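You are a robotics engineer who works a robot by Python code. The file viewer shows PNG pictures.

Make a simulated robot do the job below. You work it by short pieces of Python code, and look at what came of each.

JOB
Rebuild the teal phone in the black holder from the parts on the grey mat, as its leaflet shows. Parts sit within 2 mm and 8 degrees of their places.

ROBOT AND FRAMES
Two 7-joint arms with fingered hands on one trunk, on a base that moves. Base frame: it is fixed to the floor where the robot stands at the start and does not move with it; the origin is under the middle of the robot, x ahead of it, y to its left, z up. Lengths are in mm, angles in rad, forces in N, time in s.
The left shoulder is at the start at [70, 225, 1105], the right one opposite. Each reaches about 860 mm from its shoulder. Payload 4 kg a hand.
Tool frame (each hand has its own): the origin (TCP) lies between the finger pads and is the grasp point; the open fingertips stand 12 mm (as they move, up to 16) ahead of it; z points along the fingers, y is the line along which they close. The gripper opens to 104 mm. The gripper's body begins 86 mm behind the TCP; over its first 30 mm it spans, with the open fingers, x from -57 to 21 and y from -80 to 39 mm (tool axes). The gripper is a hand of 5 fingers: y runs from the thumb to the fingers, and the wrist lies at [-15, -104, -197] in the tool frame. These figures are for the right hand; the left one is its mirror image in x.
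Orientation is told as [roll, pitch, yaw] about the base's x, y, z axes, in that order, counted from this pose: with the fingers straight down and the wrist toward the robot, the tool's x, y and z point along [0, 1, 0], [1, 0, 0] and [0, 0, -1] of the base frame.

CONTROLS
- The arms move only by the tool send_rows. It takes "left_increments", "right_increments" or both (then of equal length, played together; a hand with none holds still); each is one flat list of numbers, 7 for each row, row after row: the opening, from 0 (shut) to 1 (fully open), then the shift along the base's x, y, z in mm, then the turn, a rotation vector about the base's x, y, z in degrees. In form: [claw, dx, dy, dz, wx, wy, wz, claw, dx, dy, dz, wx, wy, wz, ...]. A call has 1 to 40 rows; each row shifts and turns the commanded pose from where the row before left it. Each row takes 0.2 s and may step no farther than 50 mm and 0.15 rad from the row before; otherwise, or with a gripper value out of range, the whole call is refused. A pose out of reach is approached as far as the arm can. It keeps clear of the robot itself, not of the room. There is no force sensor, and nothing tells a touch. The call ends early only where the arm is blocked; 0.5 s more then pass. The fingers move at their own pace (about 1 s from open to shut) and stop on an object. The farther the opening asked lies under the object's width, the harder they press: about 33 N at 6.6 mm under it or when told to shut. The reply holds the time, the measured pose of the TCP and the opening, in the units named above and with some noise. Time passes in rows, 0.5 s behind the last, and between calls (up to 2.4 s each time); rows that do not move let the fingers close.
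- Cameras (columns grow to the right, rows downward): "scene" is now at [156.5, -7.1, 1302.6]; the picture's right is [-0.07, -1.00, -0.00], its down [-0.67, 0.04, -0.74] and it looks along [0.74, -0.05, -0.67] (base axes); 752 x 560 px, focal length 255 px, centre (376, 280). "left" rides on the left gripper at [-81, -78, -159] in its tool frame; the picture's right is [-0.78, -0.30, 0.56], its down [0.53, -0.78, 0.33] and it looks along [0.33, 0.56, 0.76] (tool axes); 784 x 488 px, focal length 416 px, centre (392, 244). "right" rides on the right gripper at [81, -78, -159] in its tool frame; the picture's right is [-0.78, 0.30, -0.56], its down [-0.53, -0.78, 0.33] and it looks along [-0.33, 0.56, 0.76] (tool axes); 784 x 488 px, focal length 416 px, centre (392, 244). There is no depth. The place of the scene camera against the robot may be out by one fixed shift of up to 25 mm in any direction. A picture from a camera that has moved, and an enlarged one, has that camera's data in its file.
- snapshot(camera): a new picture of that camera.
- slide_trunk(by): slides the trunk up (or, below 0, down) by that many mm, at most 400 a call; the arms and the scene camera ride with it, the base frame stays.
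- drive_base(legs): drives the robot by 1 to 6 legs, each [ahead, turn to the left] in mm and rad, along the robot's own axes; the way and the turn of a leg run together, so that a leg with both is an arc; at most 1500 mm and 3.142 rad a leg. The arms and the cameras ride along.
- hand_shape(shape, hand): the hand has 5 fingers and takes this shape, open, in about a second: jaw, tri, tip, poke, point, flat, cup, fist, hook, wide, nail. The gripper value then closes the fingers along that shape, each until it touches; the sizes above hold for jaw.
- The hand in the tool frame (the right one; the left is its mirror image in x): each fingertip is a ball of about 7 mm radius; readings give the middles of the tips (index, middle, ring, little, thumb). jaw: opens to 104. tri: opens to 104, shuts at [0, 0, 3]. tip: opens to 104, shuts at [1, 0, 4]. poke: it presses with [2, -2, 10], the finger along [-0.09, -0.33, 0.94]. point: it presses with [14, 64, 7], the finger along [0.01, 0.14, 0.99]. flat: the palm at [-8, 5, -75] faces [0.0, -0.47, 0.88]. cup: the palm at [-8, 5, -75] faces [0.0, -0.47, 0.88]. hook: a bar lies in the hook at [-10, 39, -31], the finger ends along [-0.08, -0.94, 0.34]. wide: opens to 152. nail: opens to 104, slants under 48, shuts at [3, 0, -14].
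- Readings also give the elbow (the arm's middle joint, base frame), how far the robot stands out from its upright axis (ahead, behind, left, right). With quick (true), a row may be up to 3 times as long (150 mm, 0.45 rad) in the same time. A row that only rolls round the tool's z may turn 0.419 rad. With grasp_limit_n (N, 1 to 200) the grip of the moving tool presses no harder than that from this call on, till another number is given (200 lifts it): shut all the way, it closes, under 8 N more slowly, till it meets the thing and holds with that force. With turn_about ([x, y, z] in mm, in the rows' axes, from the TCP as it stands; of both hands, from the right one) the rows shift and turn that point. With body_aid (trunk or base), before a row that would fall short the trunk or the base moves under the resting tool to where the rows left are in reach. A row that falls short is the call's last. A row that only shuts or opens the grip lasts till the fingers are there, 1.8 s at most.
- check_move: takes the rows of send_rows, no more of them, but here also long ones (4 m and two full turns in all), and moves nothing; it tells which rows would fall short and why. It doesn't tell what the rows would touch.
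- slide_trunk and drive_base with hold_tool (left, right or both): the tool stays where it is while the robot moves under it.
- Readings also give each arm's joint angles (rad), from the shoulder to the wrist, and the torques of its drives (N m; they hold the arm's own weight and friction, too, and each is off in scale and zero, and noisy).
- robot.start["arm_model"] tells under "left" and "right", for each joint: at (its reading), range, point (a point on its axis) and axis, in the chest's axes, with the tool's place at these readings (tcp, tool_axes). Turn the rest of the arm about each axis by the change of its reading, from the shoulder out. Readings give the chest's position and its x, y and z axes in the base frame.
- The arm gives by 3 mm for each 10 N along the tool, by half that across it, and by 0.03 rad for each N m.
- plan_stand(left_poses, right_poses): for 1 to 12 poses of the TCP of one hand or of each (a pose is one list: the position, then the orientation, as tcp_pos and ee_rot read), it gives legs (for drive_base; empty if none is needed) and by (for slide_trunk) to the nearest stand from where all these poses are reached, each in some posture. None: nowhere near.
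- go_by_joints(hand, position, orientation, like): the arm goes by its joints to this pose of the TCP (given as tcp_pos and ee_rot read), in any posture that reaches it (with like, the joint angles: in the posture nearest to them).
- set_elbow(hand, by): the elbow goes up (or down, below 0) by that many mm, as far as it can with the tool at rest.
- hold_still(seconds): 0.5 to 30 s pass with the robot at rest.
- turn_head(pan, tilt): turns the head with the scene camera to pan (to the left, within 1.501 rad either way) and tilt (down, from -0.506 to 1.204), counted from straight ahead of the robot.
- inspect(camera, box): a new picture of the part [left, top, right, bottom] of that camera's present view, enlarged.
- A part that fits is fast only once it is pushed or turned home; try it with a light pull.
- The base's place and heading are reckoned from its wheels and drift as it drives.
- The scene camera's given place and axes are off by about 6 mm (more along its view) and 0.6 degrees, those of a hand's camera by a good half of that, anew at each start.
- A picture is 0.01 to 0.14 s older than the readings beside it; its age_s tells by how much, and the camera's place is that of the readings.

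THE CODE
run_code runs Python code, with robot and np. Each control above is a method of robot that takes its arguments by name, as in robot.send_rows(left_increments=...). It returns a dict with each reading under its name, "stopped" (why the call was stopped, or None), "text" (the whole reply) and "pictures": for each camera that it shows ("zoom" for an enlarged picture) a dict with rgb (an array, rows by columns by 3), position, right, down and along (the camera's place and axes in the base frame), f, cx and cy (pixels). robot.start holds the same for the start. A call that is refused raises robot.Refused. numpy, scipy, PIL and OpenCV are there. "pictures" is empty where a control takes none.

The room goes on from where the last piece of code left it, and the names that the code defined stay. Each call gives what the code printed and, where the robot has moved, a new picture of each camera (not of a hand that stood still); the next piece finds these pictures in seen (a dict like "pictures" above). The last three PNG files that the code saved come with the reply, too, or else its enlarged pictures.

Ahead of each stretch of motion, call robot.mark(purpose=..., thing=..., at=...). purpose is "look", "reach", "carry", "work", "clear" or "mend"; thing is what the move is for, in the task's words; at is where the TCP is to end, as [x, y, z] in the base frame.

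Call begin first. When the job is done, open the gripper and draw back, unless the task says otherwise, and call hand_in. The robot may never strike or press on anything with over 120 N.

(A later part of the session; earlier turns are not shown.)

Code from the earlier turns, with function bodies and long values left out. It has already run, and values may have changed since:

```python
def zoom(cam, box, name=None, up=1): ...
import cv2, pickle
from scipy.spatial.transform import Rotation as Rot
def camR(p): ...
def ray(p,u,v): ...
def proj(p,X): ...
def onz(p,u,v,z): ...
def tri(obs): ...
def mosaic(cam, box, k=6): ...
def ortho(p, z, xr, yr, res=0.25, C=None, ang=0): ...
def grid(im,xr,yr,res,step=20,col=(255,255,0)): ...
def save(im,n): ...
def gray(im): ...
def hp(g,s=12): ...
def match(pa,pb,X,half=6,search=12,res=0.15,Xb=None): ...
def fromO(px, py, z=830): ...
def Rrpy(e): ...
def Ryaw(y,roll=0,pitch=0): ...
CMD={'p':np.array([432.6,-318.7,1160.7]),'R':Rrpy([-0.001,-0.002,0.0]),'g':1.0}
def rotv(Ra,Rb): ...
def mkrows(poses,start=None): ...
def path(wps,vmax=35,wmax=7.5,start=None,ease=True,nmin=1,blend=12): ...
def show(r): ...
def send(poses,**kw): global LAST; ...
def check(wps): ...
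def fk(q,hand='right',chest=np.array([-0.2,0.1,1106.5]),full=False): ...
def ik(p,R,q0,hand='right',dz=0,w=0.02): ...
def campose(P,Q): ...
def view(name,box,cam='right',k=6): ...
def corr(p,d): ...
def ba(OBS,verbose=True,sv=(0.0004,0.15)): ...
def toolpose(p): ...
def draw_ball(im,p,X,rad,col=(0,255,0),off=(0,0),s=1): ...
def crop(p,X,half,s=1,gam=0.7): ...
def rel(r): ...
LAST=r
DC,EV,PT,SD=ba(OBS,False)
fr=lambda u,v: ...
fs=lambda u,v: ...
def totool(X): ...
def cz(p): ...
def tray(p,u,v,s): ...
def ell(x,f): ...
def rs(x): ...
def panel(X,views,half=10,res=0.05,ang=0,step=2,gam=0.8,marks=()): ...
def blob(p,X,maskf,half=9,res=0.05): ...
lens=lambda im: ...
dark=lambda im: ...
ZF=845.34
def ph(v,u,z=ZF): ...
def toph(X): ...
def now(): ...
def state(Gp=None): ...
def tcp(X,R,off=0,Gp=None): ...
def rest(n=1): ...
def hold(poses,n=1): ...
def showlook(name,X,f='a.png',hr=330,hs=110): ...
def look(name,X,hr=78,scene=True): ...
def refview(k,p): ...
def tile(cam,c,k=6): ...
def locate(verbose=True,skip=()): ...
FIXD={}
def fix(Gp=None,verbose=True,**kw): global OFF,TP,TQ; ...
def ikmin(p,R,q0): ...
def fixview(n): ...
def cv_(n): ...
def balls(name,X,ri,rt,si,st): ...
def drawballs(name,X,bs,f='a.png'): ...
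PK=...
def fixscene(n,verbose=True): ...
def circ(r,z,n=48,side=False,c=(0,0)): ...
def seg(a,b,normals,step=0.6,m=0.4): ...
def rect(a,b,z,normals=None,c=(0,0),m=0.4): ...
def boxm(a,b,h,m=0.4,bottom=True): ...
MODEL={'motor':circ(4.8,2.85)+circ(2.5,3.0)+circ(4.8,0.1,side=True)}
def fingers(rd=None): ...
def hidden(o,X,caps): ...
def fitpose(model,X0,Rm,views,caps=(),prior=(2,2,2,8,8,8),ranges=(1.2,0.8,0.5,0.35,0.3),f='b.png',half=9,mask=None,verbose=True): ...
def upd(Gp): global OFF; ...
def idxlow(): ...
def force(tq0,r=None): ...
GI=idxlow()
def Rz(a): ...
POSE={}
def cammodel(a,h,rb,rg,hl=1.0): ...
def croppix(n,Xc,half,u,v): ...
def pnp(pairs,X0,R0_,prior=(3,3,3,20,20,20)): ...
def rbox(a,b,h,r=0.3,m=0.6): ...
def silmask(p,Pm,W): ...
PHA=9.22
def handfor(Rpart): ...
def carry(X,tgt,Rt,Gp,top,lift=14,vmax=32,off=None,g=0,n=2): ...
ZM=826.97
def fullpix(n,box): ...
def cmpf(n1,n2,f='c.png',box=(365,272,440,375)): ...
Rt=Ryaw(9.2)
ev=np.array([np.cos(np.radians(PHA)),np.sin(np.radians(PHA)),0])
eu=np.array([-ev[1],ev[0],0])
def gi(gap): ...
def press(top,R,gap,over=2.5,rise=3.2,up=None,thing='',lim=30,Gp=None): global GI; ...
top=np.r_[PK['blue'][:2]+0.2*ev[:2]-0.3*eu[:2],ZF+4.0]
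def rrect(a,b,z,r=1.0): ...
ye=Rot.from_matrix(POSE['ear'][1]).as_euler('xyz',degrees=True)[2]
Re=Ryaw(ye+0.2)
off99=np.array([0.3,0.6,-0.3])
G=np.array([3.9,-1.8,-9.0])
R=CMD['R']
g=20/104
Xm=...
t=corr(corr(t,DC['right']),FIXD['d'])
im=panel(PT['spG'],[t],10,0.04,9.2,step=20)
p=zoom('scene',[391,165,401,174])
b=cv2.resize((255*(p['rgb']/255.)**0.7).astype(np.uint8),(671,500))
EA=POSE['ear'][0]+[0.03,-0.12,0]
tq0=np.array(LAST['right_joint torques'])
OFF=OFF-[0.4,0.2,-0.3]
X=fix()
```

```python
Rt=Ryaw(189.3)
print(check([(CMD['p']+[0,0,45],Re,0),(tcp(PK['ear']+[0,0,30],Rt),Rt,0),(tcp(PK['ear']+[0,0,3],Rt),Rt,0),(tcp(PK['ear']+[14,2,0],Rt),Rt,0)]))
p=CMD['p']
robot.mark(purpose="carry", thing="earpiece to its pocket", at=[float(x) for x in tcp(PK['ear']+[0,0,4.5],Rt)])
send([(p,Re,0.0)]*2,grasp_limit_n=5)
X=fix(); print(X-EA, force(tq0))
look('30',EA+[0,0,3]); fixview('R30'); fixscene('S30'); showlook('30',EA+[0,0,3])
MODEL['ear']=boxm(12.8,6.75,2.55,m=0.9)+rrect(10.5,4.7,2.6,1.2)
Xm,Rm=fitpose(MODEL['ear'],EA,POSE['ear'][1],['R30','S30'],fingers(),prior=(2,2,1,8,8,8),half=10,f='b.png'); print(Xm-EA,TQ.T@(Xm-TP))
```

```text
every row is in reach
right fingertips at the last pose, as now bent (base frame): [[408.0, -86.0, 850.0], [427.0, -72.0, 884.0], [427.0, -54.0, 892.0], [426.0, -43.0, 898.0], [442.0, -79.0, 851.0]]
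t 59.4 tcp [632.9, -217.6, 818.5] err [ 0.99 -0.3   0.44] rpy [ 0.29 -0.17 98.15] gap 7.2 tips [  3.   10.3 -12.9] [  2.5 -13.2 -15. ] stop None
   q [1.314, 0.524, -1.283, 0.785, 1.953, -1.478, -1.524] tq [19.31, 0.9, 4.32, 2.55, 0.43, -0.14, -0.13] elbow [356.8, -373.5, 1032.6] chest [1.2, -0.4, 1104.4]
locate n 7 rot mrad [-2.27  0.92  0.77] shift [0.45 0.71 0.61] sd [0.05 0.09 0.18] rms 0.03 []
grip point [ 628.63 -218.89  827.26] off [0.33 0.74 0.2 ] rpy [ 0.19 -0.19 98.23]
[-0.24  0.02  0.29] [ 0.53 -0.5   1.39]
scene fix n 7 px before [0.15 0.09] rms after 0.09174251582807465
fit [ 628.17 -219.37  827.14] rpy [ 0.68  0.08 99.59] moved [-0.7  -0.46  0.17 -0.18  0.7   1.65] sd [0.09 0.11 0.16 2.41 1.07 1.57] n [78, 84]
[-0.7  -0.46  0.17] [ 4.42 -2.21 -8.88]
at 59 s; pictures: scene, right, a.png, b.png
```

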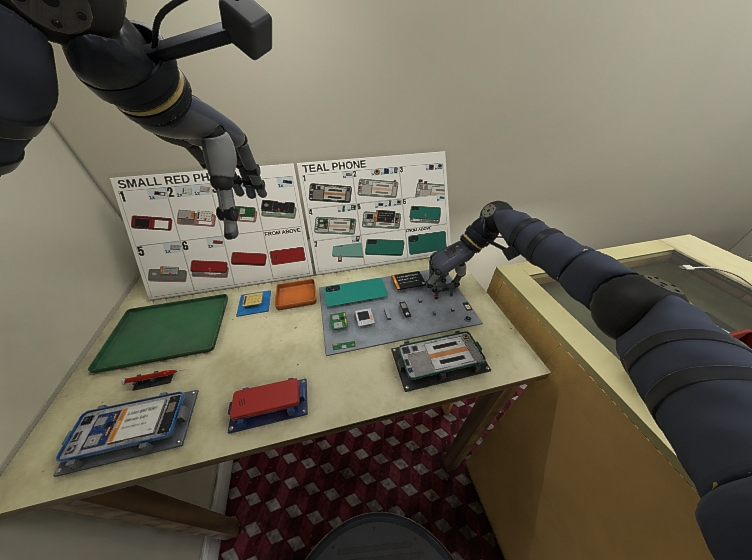

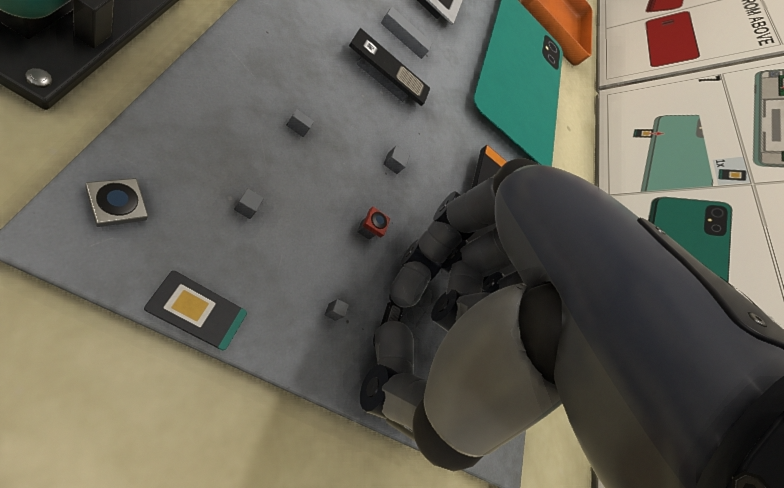

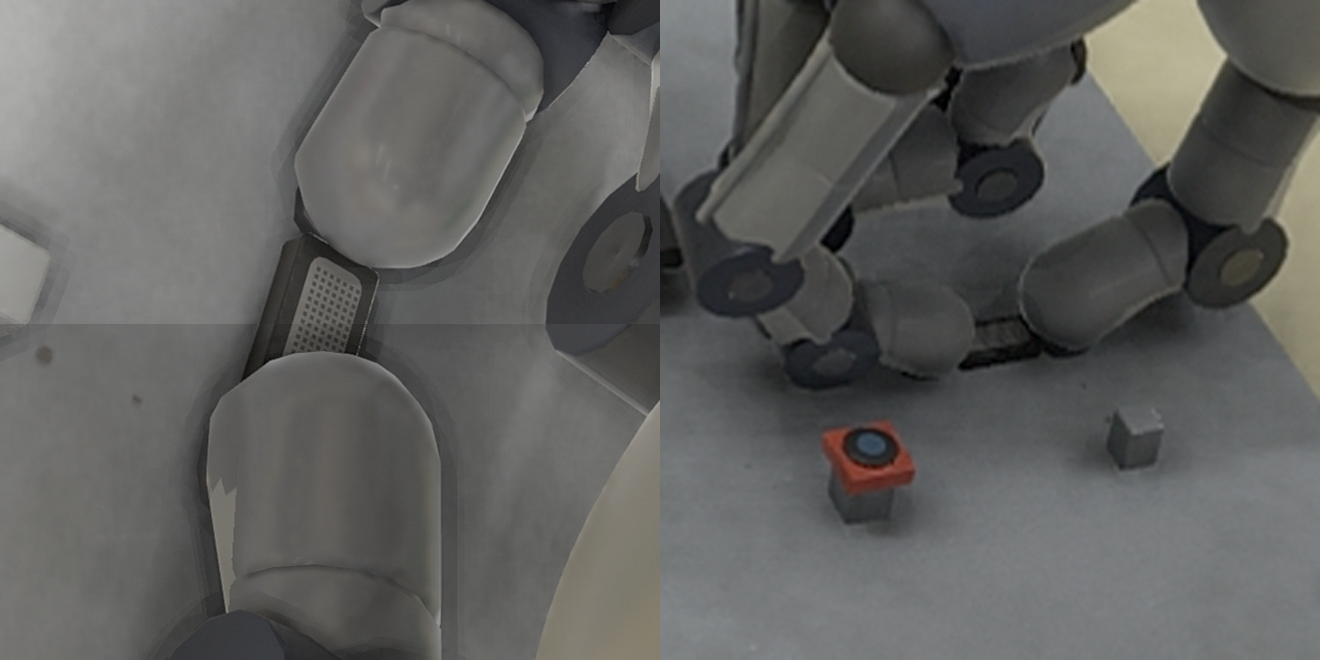

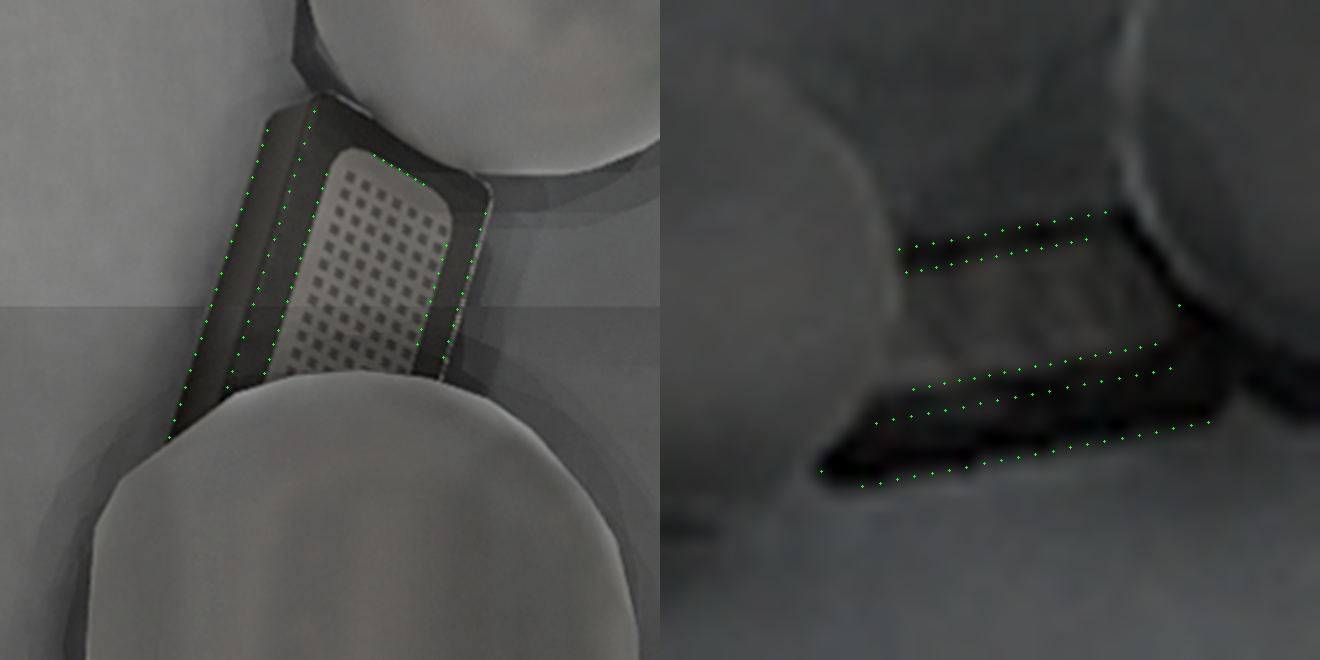

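```python
GP=TQ.T@(Xm-TP); RP=TQ.T@Rm; p=CMD['p']
send([(p+[0,0,z],Re,0.0) for z in(3,10,18)])
X=fix(GP)
look('31',X+[0,0,3]); fixview('R31'); fixscene('S31')
Xm,Rm=fitpose(MODEL['ear'],X,TQ@RP,['R31','S31'],fingers(),prior=(2,2,1,8,8,8),half=10,f='a.png'); G2=TQ.T@(Xm-TP); print(G2)
assert np.linalg.norm(G2-GP)<1.2 and LAST['right_finger_gap']>5.5
GP=G2; RP=TQ.T@Rm; X=upd(GP)
yp=Rot.from_matrix(Rm).as_euler('xyz',degrees=True)[2]; yt=ye+0.2+(180+PHA-yp); Rt=Ryaw(yt); print(yt)
off189=np.array([1.5,0.5,-0.4]); tgt=PK['ear']+[0,0,12]
send(hold(path([(tcp(X+[-4,2,32],Ryaw(99),OFF,GP),Ryaw(99),0),(tcp(tgt+[5,-3,18],Ryaw(yt-3),off189,GP),Ryaw(yt-3),0),(tcp(tgt,Rt,off189,GP),Rt,0)],vmax=30),2))
X=fix(GP); print(X-PK['ear'])
look('32',X+[0,0,3]); fixview('R32'); fixscene('S32'); showlook('32',X,'c.png')
Xm,Rm=fitpose(MODEL['ear'],X,TQ@RP,['R32'],fingers(),prior=(1,1,0.1,3,3,8),half=14,ranges=(0.5,0.3,0.3),f='b.png'); print(TQ.T@(Xm-TP))
```

```text
t 60.5 tcp [630.8, -218.8, 836.4] err [-1.11 -1.5   0.34] rpy [ 0.29 -0.17 98.15] gap 7.2 tips [  3.   10.3 -12.9] [  2.5 -13.2 -15. ] stop None
   q [1.335, 0.536, -1.272, 0.812, 1.95, -1.499, -1.494] tq [20.51, 0.29, 4.84, 2.43, 0.59, -0.19, -0.16] elbow [356.8, -379.9, 1042.2] chest [1.4, -0.5, 1104.4]
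locate n 7 rot mrad [-0.75  1.3  -0.07] shift [ 0.5   0.68 -1.27] sd [0.05 0.08 0.19] rms 0.02 []
grip point [ 627.99 -219.75  844.35] off [ 0.14  0.36 -0.59] rpy [ 0.18 -0.17 98.2 ]
scene fix n 8 px before [0.3  0.08] rms after 0.09592277505246334
fit [ 628.15 -219.78  844.19] rpy [-0.85  1.85 99.11] moved [ 0.17 -0.03 -0.16 -1.47 -1.78 -0.43] sd [0.09 0.12 0.16 2.59 0.99 1.63] n [77, 86]
[ 4.26 -2.26 -8.72]
188.2545003126
t 64.6 tcp [408.1, -81.0, 848.3] err [-0.61  0.34 -0.72] rpy [   0.23   -0.23 -171.89] gap 8.0 tips [  4.1   9.9 -14. ] [  2.5 -13.2 -15. ] stop None
   q [1.45, 0.394, -1.595, 1.59, 2.032, -1.815, -2.028] tq [16.66, -0.24, 6.31, 1.27, 0.48, -0.49, -0.17] elbow [380.9, -333.7, 1067.3] chest [0.4, -0.1, 1107.7]
locate n 5 rot mrad [0.09 0.03 0.2 ] shift [-1.5   1.56  0.  ] sd [0.11 0.05 0.22] rms 0.01 []
grip point [409.47 -83.78 856.66] off [-2.09  1.45 -1.08] rpy [   0.21   -0.25 -171.87]
[-3.59  0.95 11.32]
scene fix n 7 px before [ 0.54 -0.16] rms after 0.19490380984912467
fit [409.39 -83.7  856.68] rpy [  -2.67    1.26 -171.77] moved [-0.08  0.09  0.01  1.76  0.77 -0.76] sd [0.09 0.08 0.1  1.45 3.11 1.7 ] n [77]
[ 4.16 -2.2  -8.74]
at 65 s; pictures: scene, right, a.png, c.png, b.png
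```

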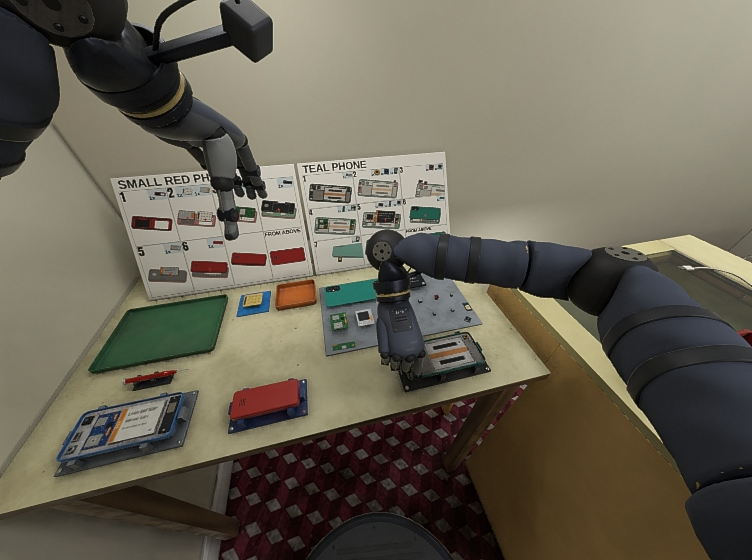

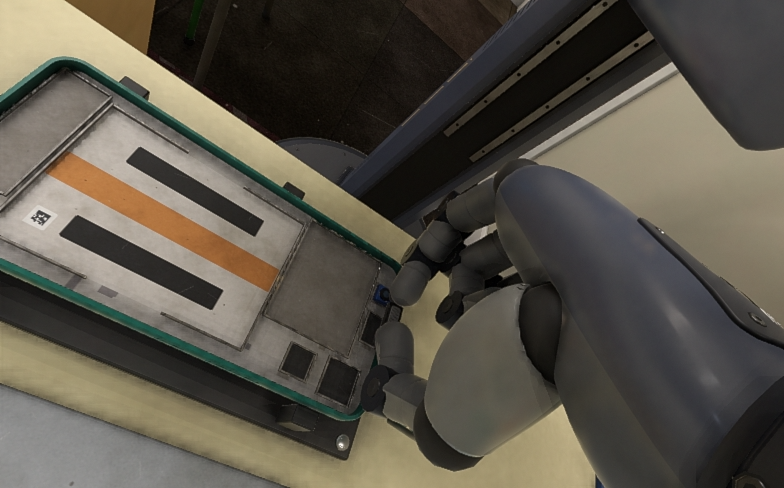

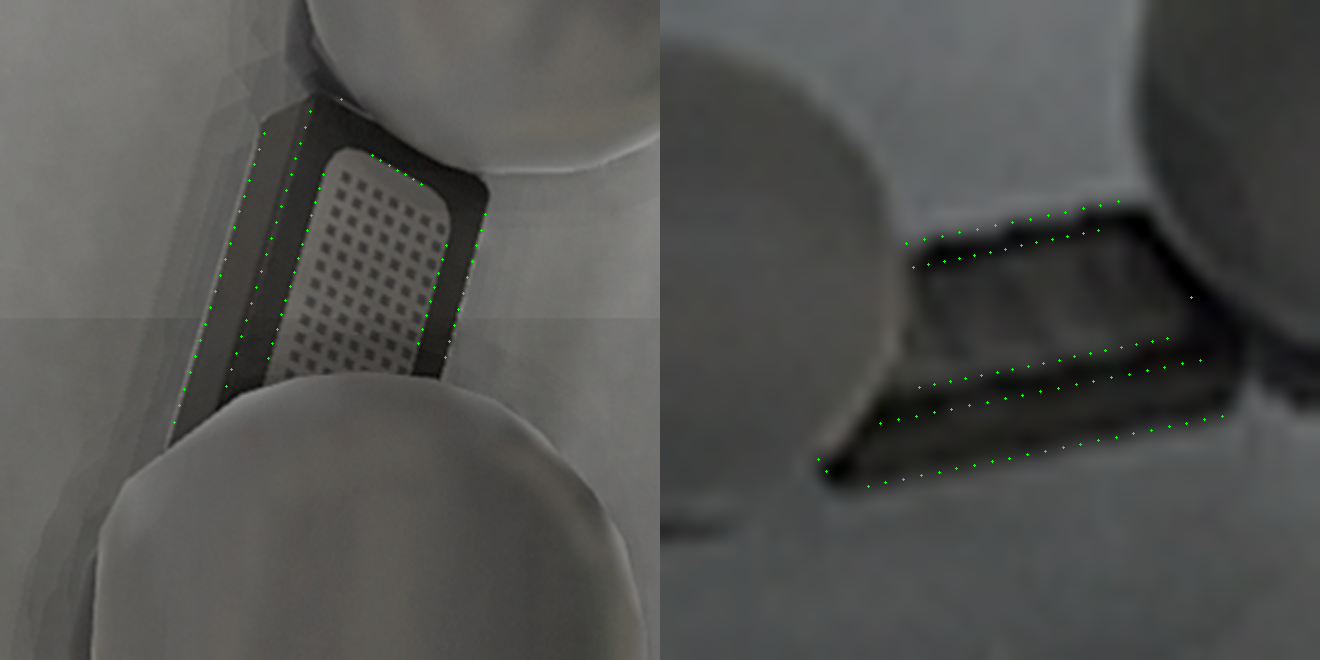

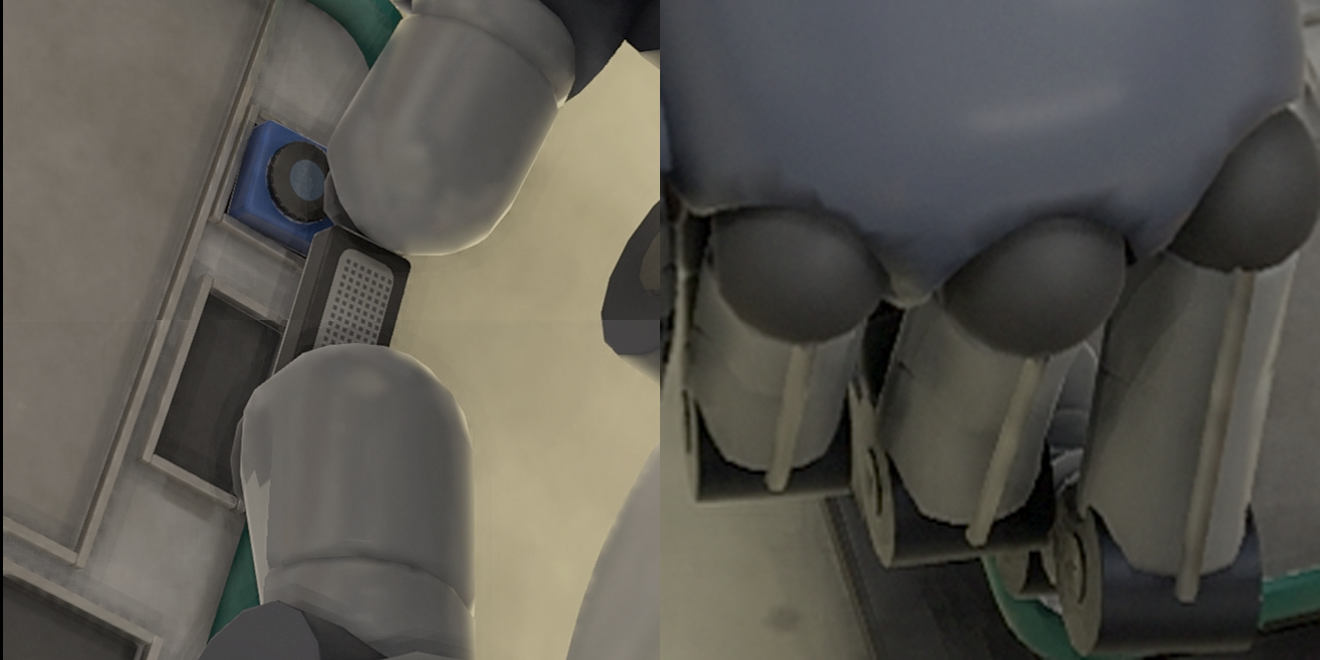

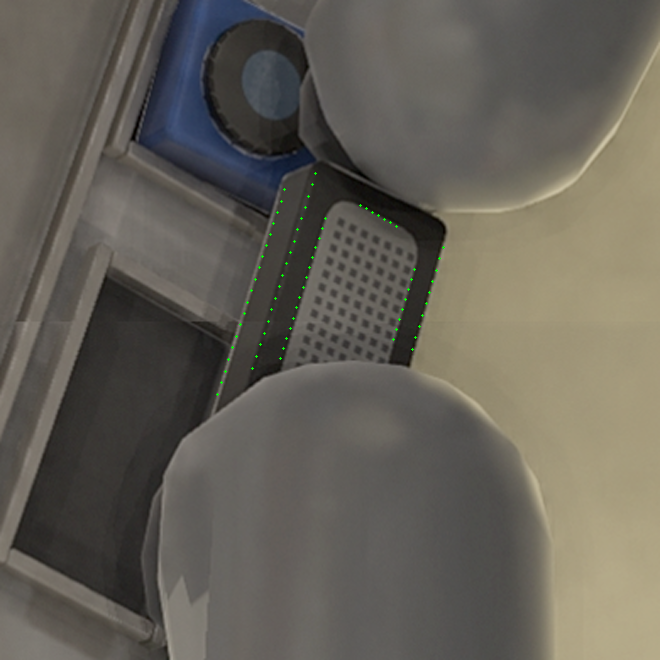

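```python
GP=np.array([4.2,-2.23,-8.73]); X=upd(GP); Rt=Ryaw(yt+0.5)
tgt=PK['ear']-0.15*ev+[0,0,3.7]
send(hold(path([(tcp(tgt+[0,0,4],Rt,OFF,GP),Rt,0),(tcp(tgt,Rt,OFF,GP),Rt,0)],vmax=4,blend=1),2),grasp_limit_n=2.5)
X=fix(GP); print(toph(X)-toph(PK['ear']))
look('33',X+[0,0,3],scene=False); fixview('R33')
Xm,Rm=fitpose(MODEL['ear'],X,TQ@RP,['R33'],fingers(),prior=(1,1,0.1,3,3,8),half=14,ranges=(0.5,0.3,0.3),f='b.png'); print(TQ.T@(Xm-TP),toph(Xm)-toph(PK['ear']))
save(panel(PK['ear']+[0,0,1.15],['R1','R32','R33'],10,0.04,PHA,marks=[(7.2,4.2)]),'a.png')
```

```text
t 66.1 tcp [411.5, -84.2, 841.0] err [-0.66 -1.81 -0.39] rpy [   0.23   -0.17 -171.37] gap 7.4 tips [  3.9  10.4 -13.3] [  1.6 -14.5 -14.8] stop None
   q [1.438, 0.389, -1.6, 1.573, 2.014, -1.817, -2.053] tq [17.07, -0.86, 5.71, 1.72, 0.46, -0.44, -0.12] elbow [381.2, -330.3, 1066.0] chest [0.4, 0.0, 1107.7]
locate n 5 rot mrad [-0.46 -0.17 -0.82] shift [-0.91  1.95  0.51] sd [0.12 0.05 0.22] rms 0.01 []
grip point [412.74 -85.21 849.18] off [-2.26  0.99 -0.94] rpy [   0.15   -0.3  -171.4 ]
[-0.39 -0.42  3.84]
fit [413.22 -85.19 849.2 ] rpy [  -4.6    -6.1  -167.63] moved [0.47 0.02 0.02 2.17 8.38 2.72] sd [0.1  0.09 0.11 1.99 5.08 2.44] n [90]
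[ 4.25 -2.7  -8.75] [ 0.08 -0.47  3.86]
at 66 s; pictures: scene, right, b.png, a.png
```

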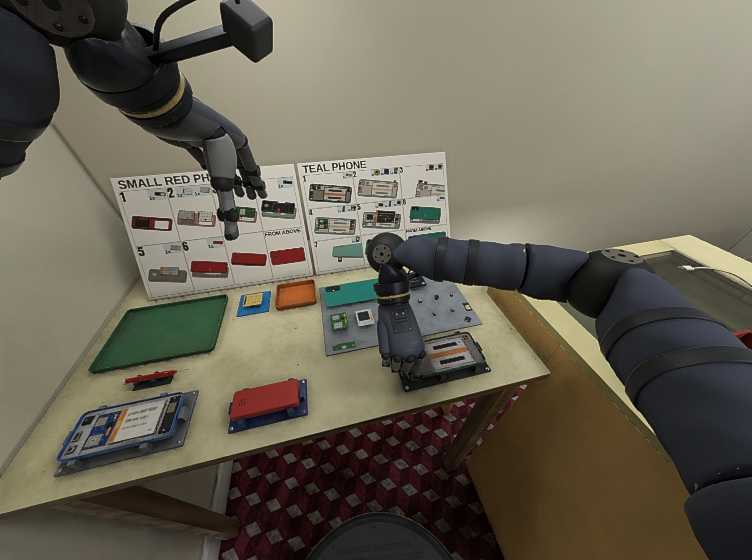

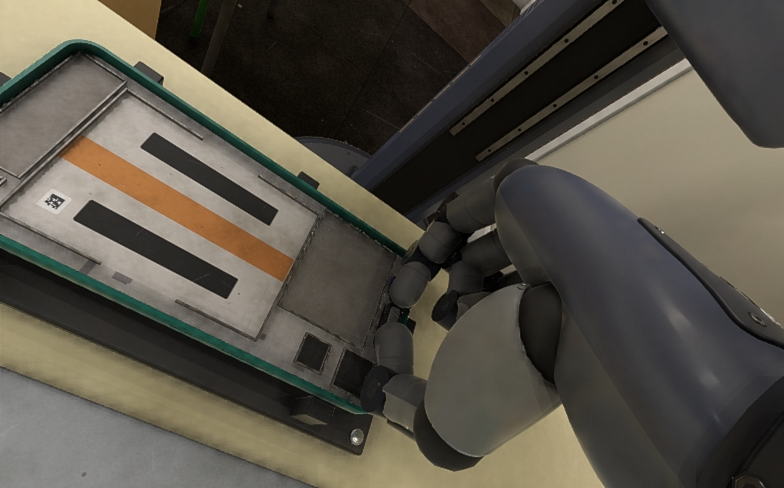

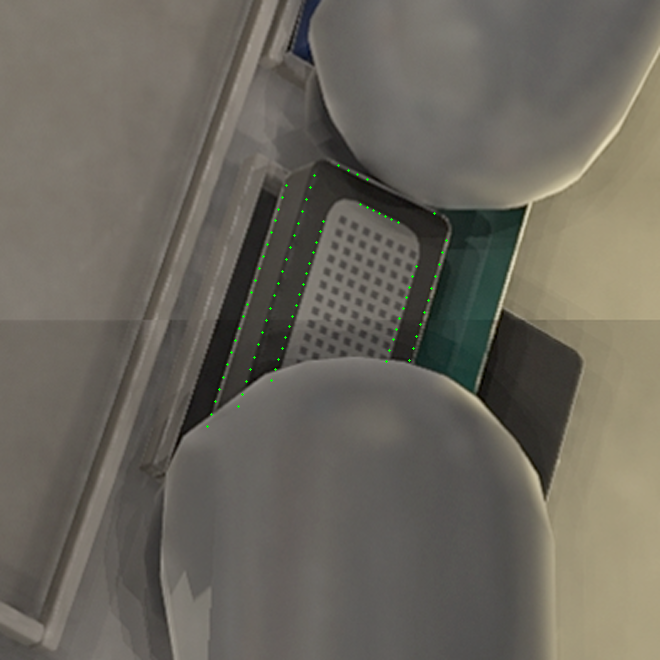

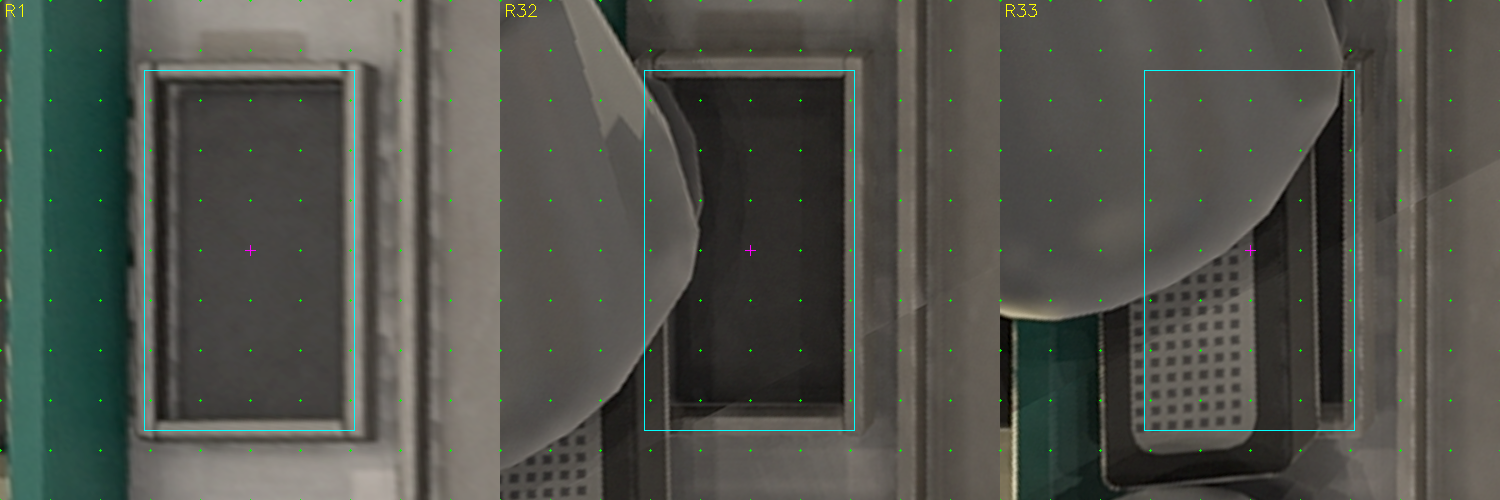

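```python
GP=TQ.T@(Xm-TP)
p=CMD['p']+0.65*eu
send([(p,Rt,0)]*2)
X=fix(GP); e=toph(X)-toph(PK['ear'])-[0.15,0,0]; print(e)
if np.abs(e[:2]).max()<0.36:
    send([(p,Rt,14/104)]*2)
    X=fix(GP)
    look('34',X+[0,0,3],scene=False); fixview('R34')
    Xm,Rm=fitpose(MODEL['ear'],PK['ear']+[0,0,1.2],Rz(180+PHA),['R34'],fingers(),prior=(1,1,0.1,1,1,8),half=14,ranges=(0.8,0.5,0.3,0.3),f='b.png'); print(toph(Xm)-toph(PK['ear']))
    save(panel(PK['ear']+[0,0,3.8],['R34'],10,0.03,PHA,step=1,marks=[(6.4,3.37)]),'a.png')
```

```text
t 66.6 tcp [411.5, -84.2, 841.0] err [-0.55 -2.45 -0.39] rpy [   0.23   -0.17 -171.37] gap 7.4 tips [  3.9  10.4 -13.3] [  1.6 -14.5 -14.8] stop None
   q [1.44, 0.389, -1.6, 1.573, 2.014, -1.817, -2.053] tq [17.01, -0.57, 6.01, 1.59, 0.46, -0.4, -0.15] elbow [381.2, -330.3, 1066.0] chest [0.4, -0.1, 1107.7]
locate n 5 rot mrad [-0.49 -0.19 -0.79] shift [-0.94  1.9   0.46] sd [0.12 0.05 0.22] rms 0.01 []
grip point [413.21 -85.15 849.24] off [-2.17  0.39 -0.9 ] rpy [   0.15   -0.29 -171.39]
[-0.08 -0.44  3.9 ]
at 67 s; pictures: scene, 789_zoom.png, 790_zoom.png, 791_zoom.png
```

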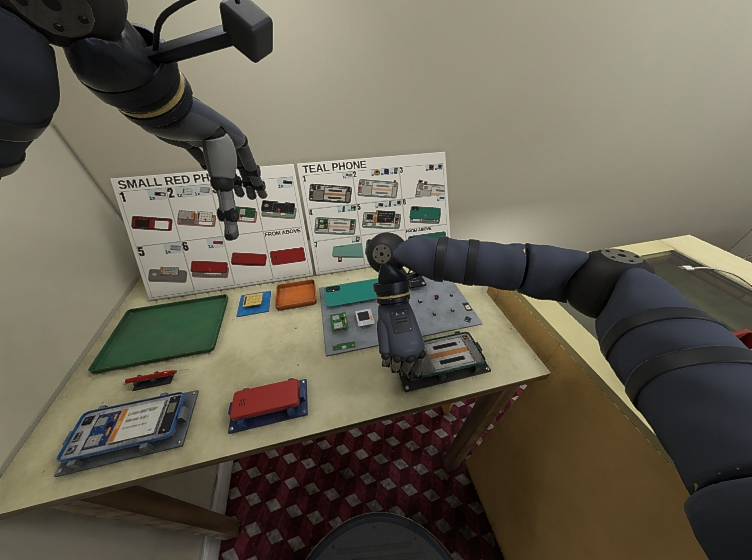

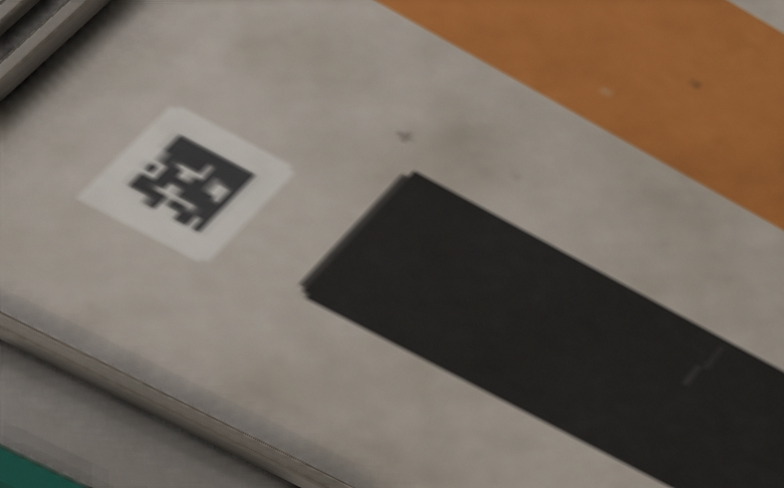

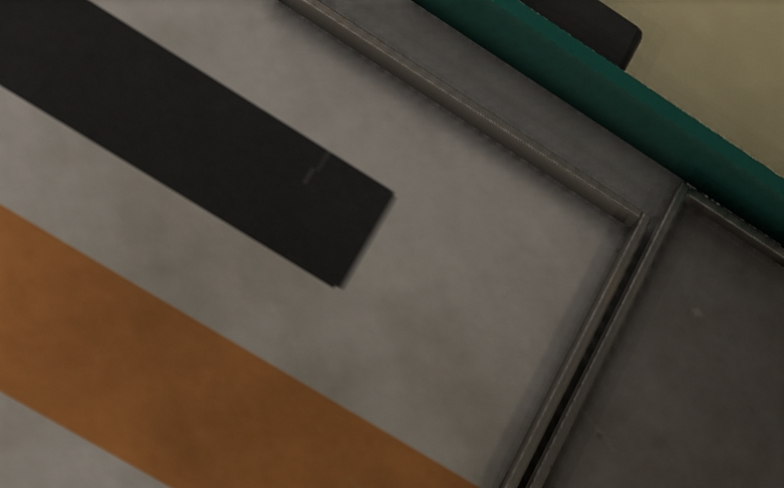

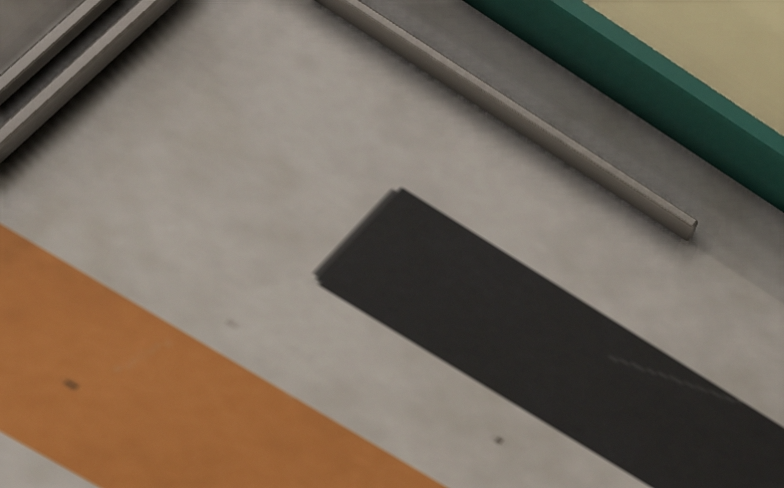

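```python
def nudge(p,R,g=0):
    return send([(p+[0,0,1.0],R,g),(p,R,g),(p,R,g)])
p=CMD['p']-0.15*eu+0.05*ev+[0,0,-0.2]
nudge(p,Rt)
X=fix(GP); e=toph(X)-toph(PK['ear'])-[0.15,0,0]; print(e)
if np.abs(e[:2]).max()<0.4:
    send([(p,Rt,14/104)]*2)
    X=fix(GP)
look('34',X+[0,0,3],scene=False); fixview('R34')
Xm,Rm=fitpose(MODEL['ear'],PK['ear']+[0,0,1.2],Rz(180+PHA),['R34'],fingers(),prior=(1,1,0.1,1,1,8),half=14,ranges=(0.8,0.5,0.3,0.3),f='b.png'); print(toph(Xm)-toph(PK['ear']))
save(panel(PK['ear']+[0,0,3.8],['R34'],10,0.03,PHA,step=1,marks=[(6.4,3.37)]),'a.png')
```

```text
t 67.3 tcp [411.1, -82.2, 842.0] err [-1.03 -0.31  0.81] rpy [   0.23   -0.17 -171.37] gap 7.3 tips [  3.9  10.4 -13.3] [  1.6 -14.5 -14.8] stop None
   q [1.44, 0.389, -1.6, 1.574, 2.016, -1.819, -2.051] tq [17.44, -0.13, 5.84, 1.5, 0.49, -0.51, -0.14] elbow [381.2, -330.3, 1066.0] chest [0.4, -0.1, 1107.7]
locate n 5 rot mrad [-0.5   0.07 -0.19] shift [-0.77  0.64  0.67] sd [0.11 0.05 0.22] rms 0.01 []
grip point [413.35 -85.08 850.18] off [-2.09  0.6   0.24] rpy [   0.11   -0.21 -171.41]
[ 0.08 -0.39  4.84]
t 68.6 tcp [411.1, -82.3, 842.0] err [-1.03 -0.41  0.81] rpy [   0.23   -0.17 -171.37] gap 14.3 tips [  2.7  14.  -13.1] [  1.8 -15.1 -14.4] stop None
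   q [1.44, 0.389, -1.6, 1.574, 2.016, -1.819, -2.051] tq [17.15, -0.37, 6.12, 1.44, 0.52, -0.52, -0.12] elbow [381.2, -330.3, 1066.0] chest [0.4, 0.0, 1107.7]
locate n 5 rot mrad [-0.52  0.09 -0.18] shift [-0.75  0.58  0.73] sd [0.12 0.05 0.22] rms 0.01 []
grip point [413.39 -85.12 850.15] off [-2.06  0.56  0.21] rpy [   0.11   -0.21 -171.41]
fit [413.1  -84.82 846.56] rpy [  -0.01    0.07 -169.11] moved [ 0.04 -0.09  0.02  0.02 -0.06  1.67] sd [0.08 0.06 0.1  0.81 0.96 0.73] n [101]
[ 0.02 -0.1   1.22]
at 69 s; pictures: scene, right, b.png, a.png
```

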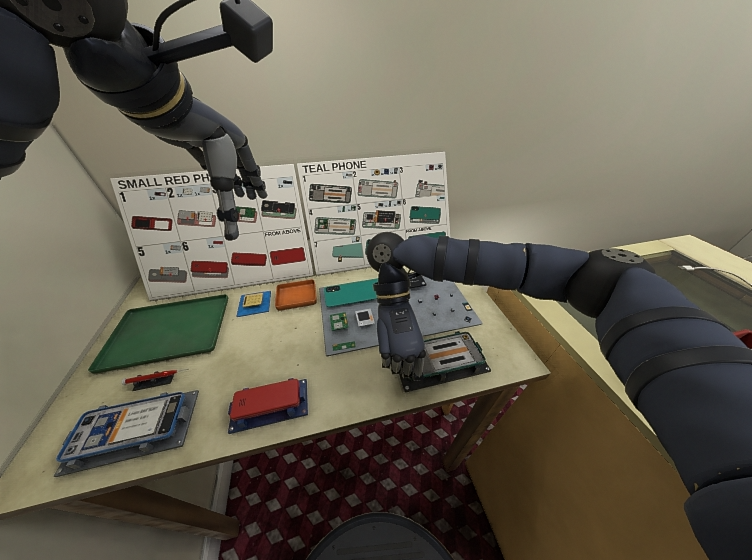

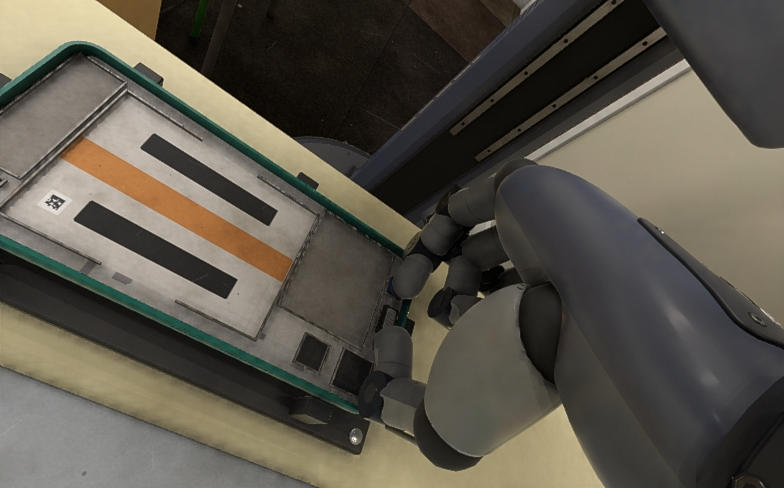

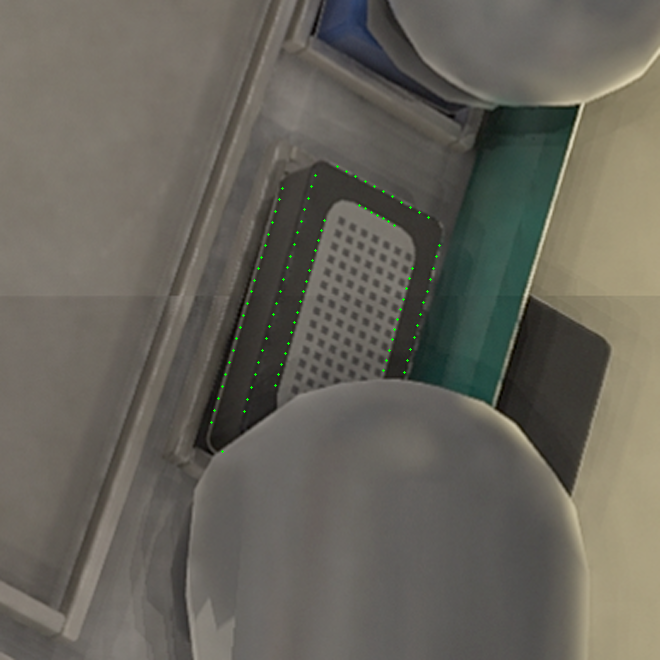

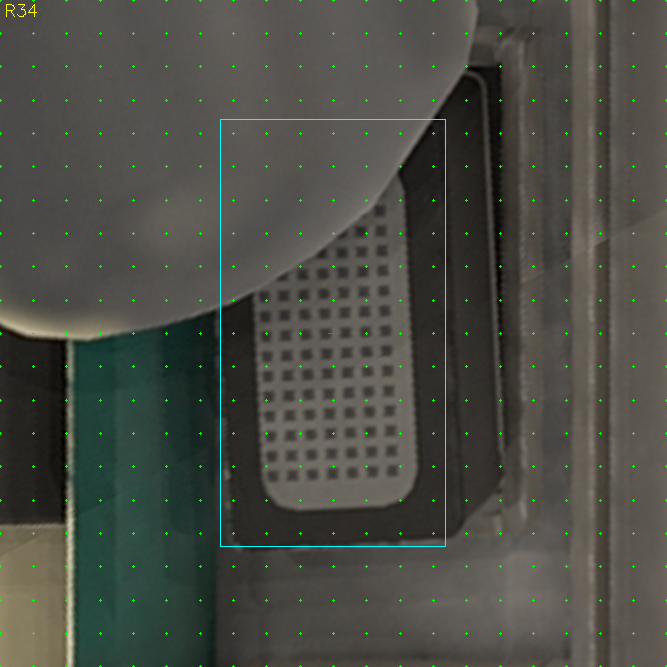

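```python
top=PK['ear']+0.6*ev-1.2*eu+[0,0,2.6]
X=press(top,Rt,9,over=2.3,thing='earpiece')
look('35',top,scene=False); fixview('R35')
im,_=crop(cv_('R35'),top,330,1.5); save(im,'a.png')
```

```text
t 70.1 tcp [425.2, -82.0, 837.4] err [-0.46 -1.23  1.02] rpy [   0.23   -0.17 -171.37] gap 8.6 tips [  3.6   9.7 -14.7] [  2.9 -13.3 -15.1] stop None
   q [1.449, 0.365, -1.618, 1.506, 2.016, -1.826, -2.096] tq [15.48, -1.33, 4.72, 1.11, 0.11, -0.08, -0.22] elbow [382.7, -323.6, 1064.3] chest [-0.6, -0.4, 1105.2]
locate n 6 rot mrad [-0.18  0.06 -1.14] shift [0.44 0.82 0.01] sd [0.08 0.04 0.18] rms 0.01 []
grip point [413.78 -85.5  846.32] off [-2.12  0.92  0.93] rpy [   0.21   -0.31 -171.39]
tip vs top [-0.06  0.32 -1.62] force [-0.05 -0.63  5.49]
at 70 s; pictures: scene, right, a.png
```

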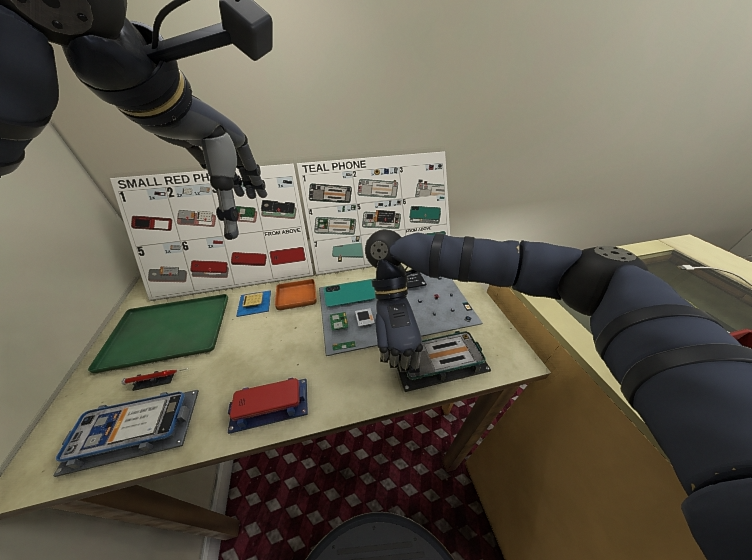

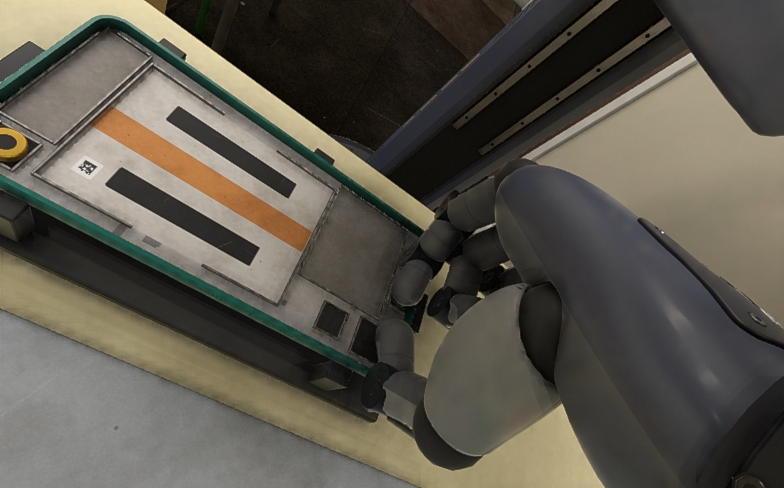

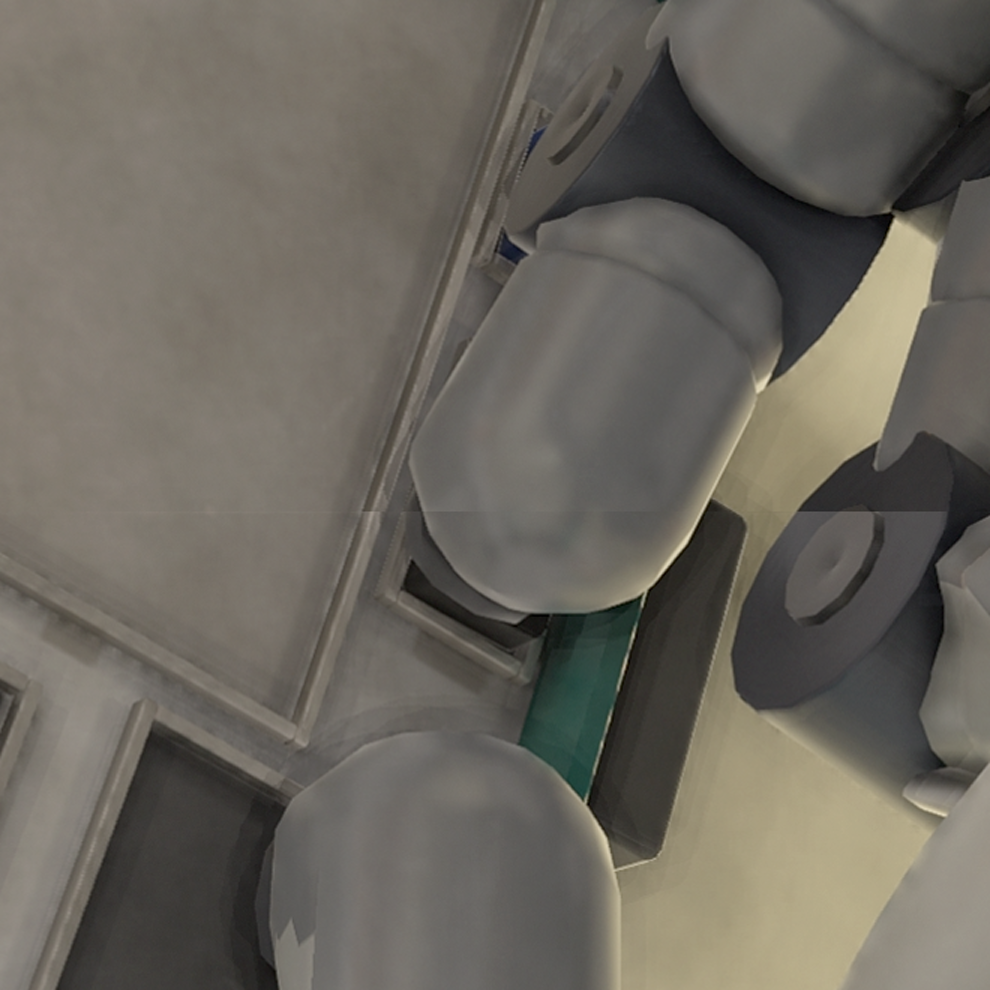

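```python
RD=POSE['red'][0].copy(); RD[2]=835.0; Rr=Ryaw(99.2); off99=np.array([0.4,0.8,-0.5]); G=np.array([3.9,-1.8,-9.0]); g=16/104; R=CMD['R']
robot.mark(purpose="reach", thing="red camera (step 3)", at=[float(x) for x in tcp(RD,Rr,off99)])
send(hold(path([(CMD['p']+[0,0,16],R,CMD['g']),(CMD['p']+[8,-5,34],Ryaw(184),g),(tcp(RD+[-8,4,42],Ryaw(102),off99),Ryaw(102),g),(tcp(RD+[0,0,26],Rr,off99),Rr,g),(tcp(RD+[0,0,10],Rr,off99),Rr,g)],vmax=32,blend=9),2),grasp_limit_n=5)
X=fix(); print(X-RD)
view('S36p',[380,315,502,405],'scene'); fixscene('S36p')
Xm,Rm=fitpose(rect(6.4,3.37,2.55,m=0.9)+rrect(10.5,4.7,2.6,1.2),PK['ear'],Rz(PHA),['S36p'],prior=(0.15,0.15,2,.1,.1,8),half=11,f='c.png'); print(Xm-PK['ear'])
look('36',RD+[0,0,6]); fixview('R36'); fixscene('S36'); showlook('36',RD+[0,0,6])
```

```text
t 74.5 tcp [601.3, -191.1, 834.5] err [ 0.09 -0.91 -2.  ] rpy [ 0.11 -0.06 99.12] gap 16.1 tips [  2.9  16.3 -12.9] [  2.4 -16.  -14.9] stop None
   q [1.433, 0.634, -1.559, 1.066, 2.149, -1.314, -1.417] tq [18.68, -0.15, 6.25, 1.18, 0.65, -0.15, -0.14] elbow [345.2, -400.2, 1068.1] chest [0.1, -0.4, 1106.8]
locate n 9 rot mrad [-1.73  0.4  -0.86] shift [0.04 0.47 0.04] sd [0.09 0.18 0.27] rms 0.18 [('sim', [0.13, -0.6]), ('phQR', [-0.32, 0.03])]
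grip point [ 597.66 -192.63  844.16] off [ 0.01 -0.04 -1.34] rpy [ 0.13  0.06 99.27]
[-0.39 -0.84  9.16]
scene fix n 8 px before [-0.21 -0.31] rms after 0.45957365016116164
fit [413.03 -85.03 844.28] rpy [ 0.   -0.01 10.44] moved [-0.03 -0.3  -1.06  0.01 -0.01  1.22] sd [0.16 0.06 0.28 0.1  0.1  0.6 ] n [112]
[-0.03 -0.3  -1.06]
scene fix n 5 px before [ 0.24 -0.09] rms after 0.07610969569442821
at 74 s; pictures: scene, right, c.png, a.png
```

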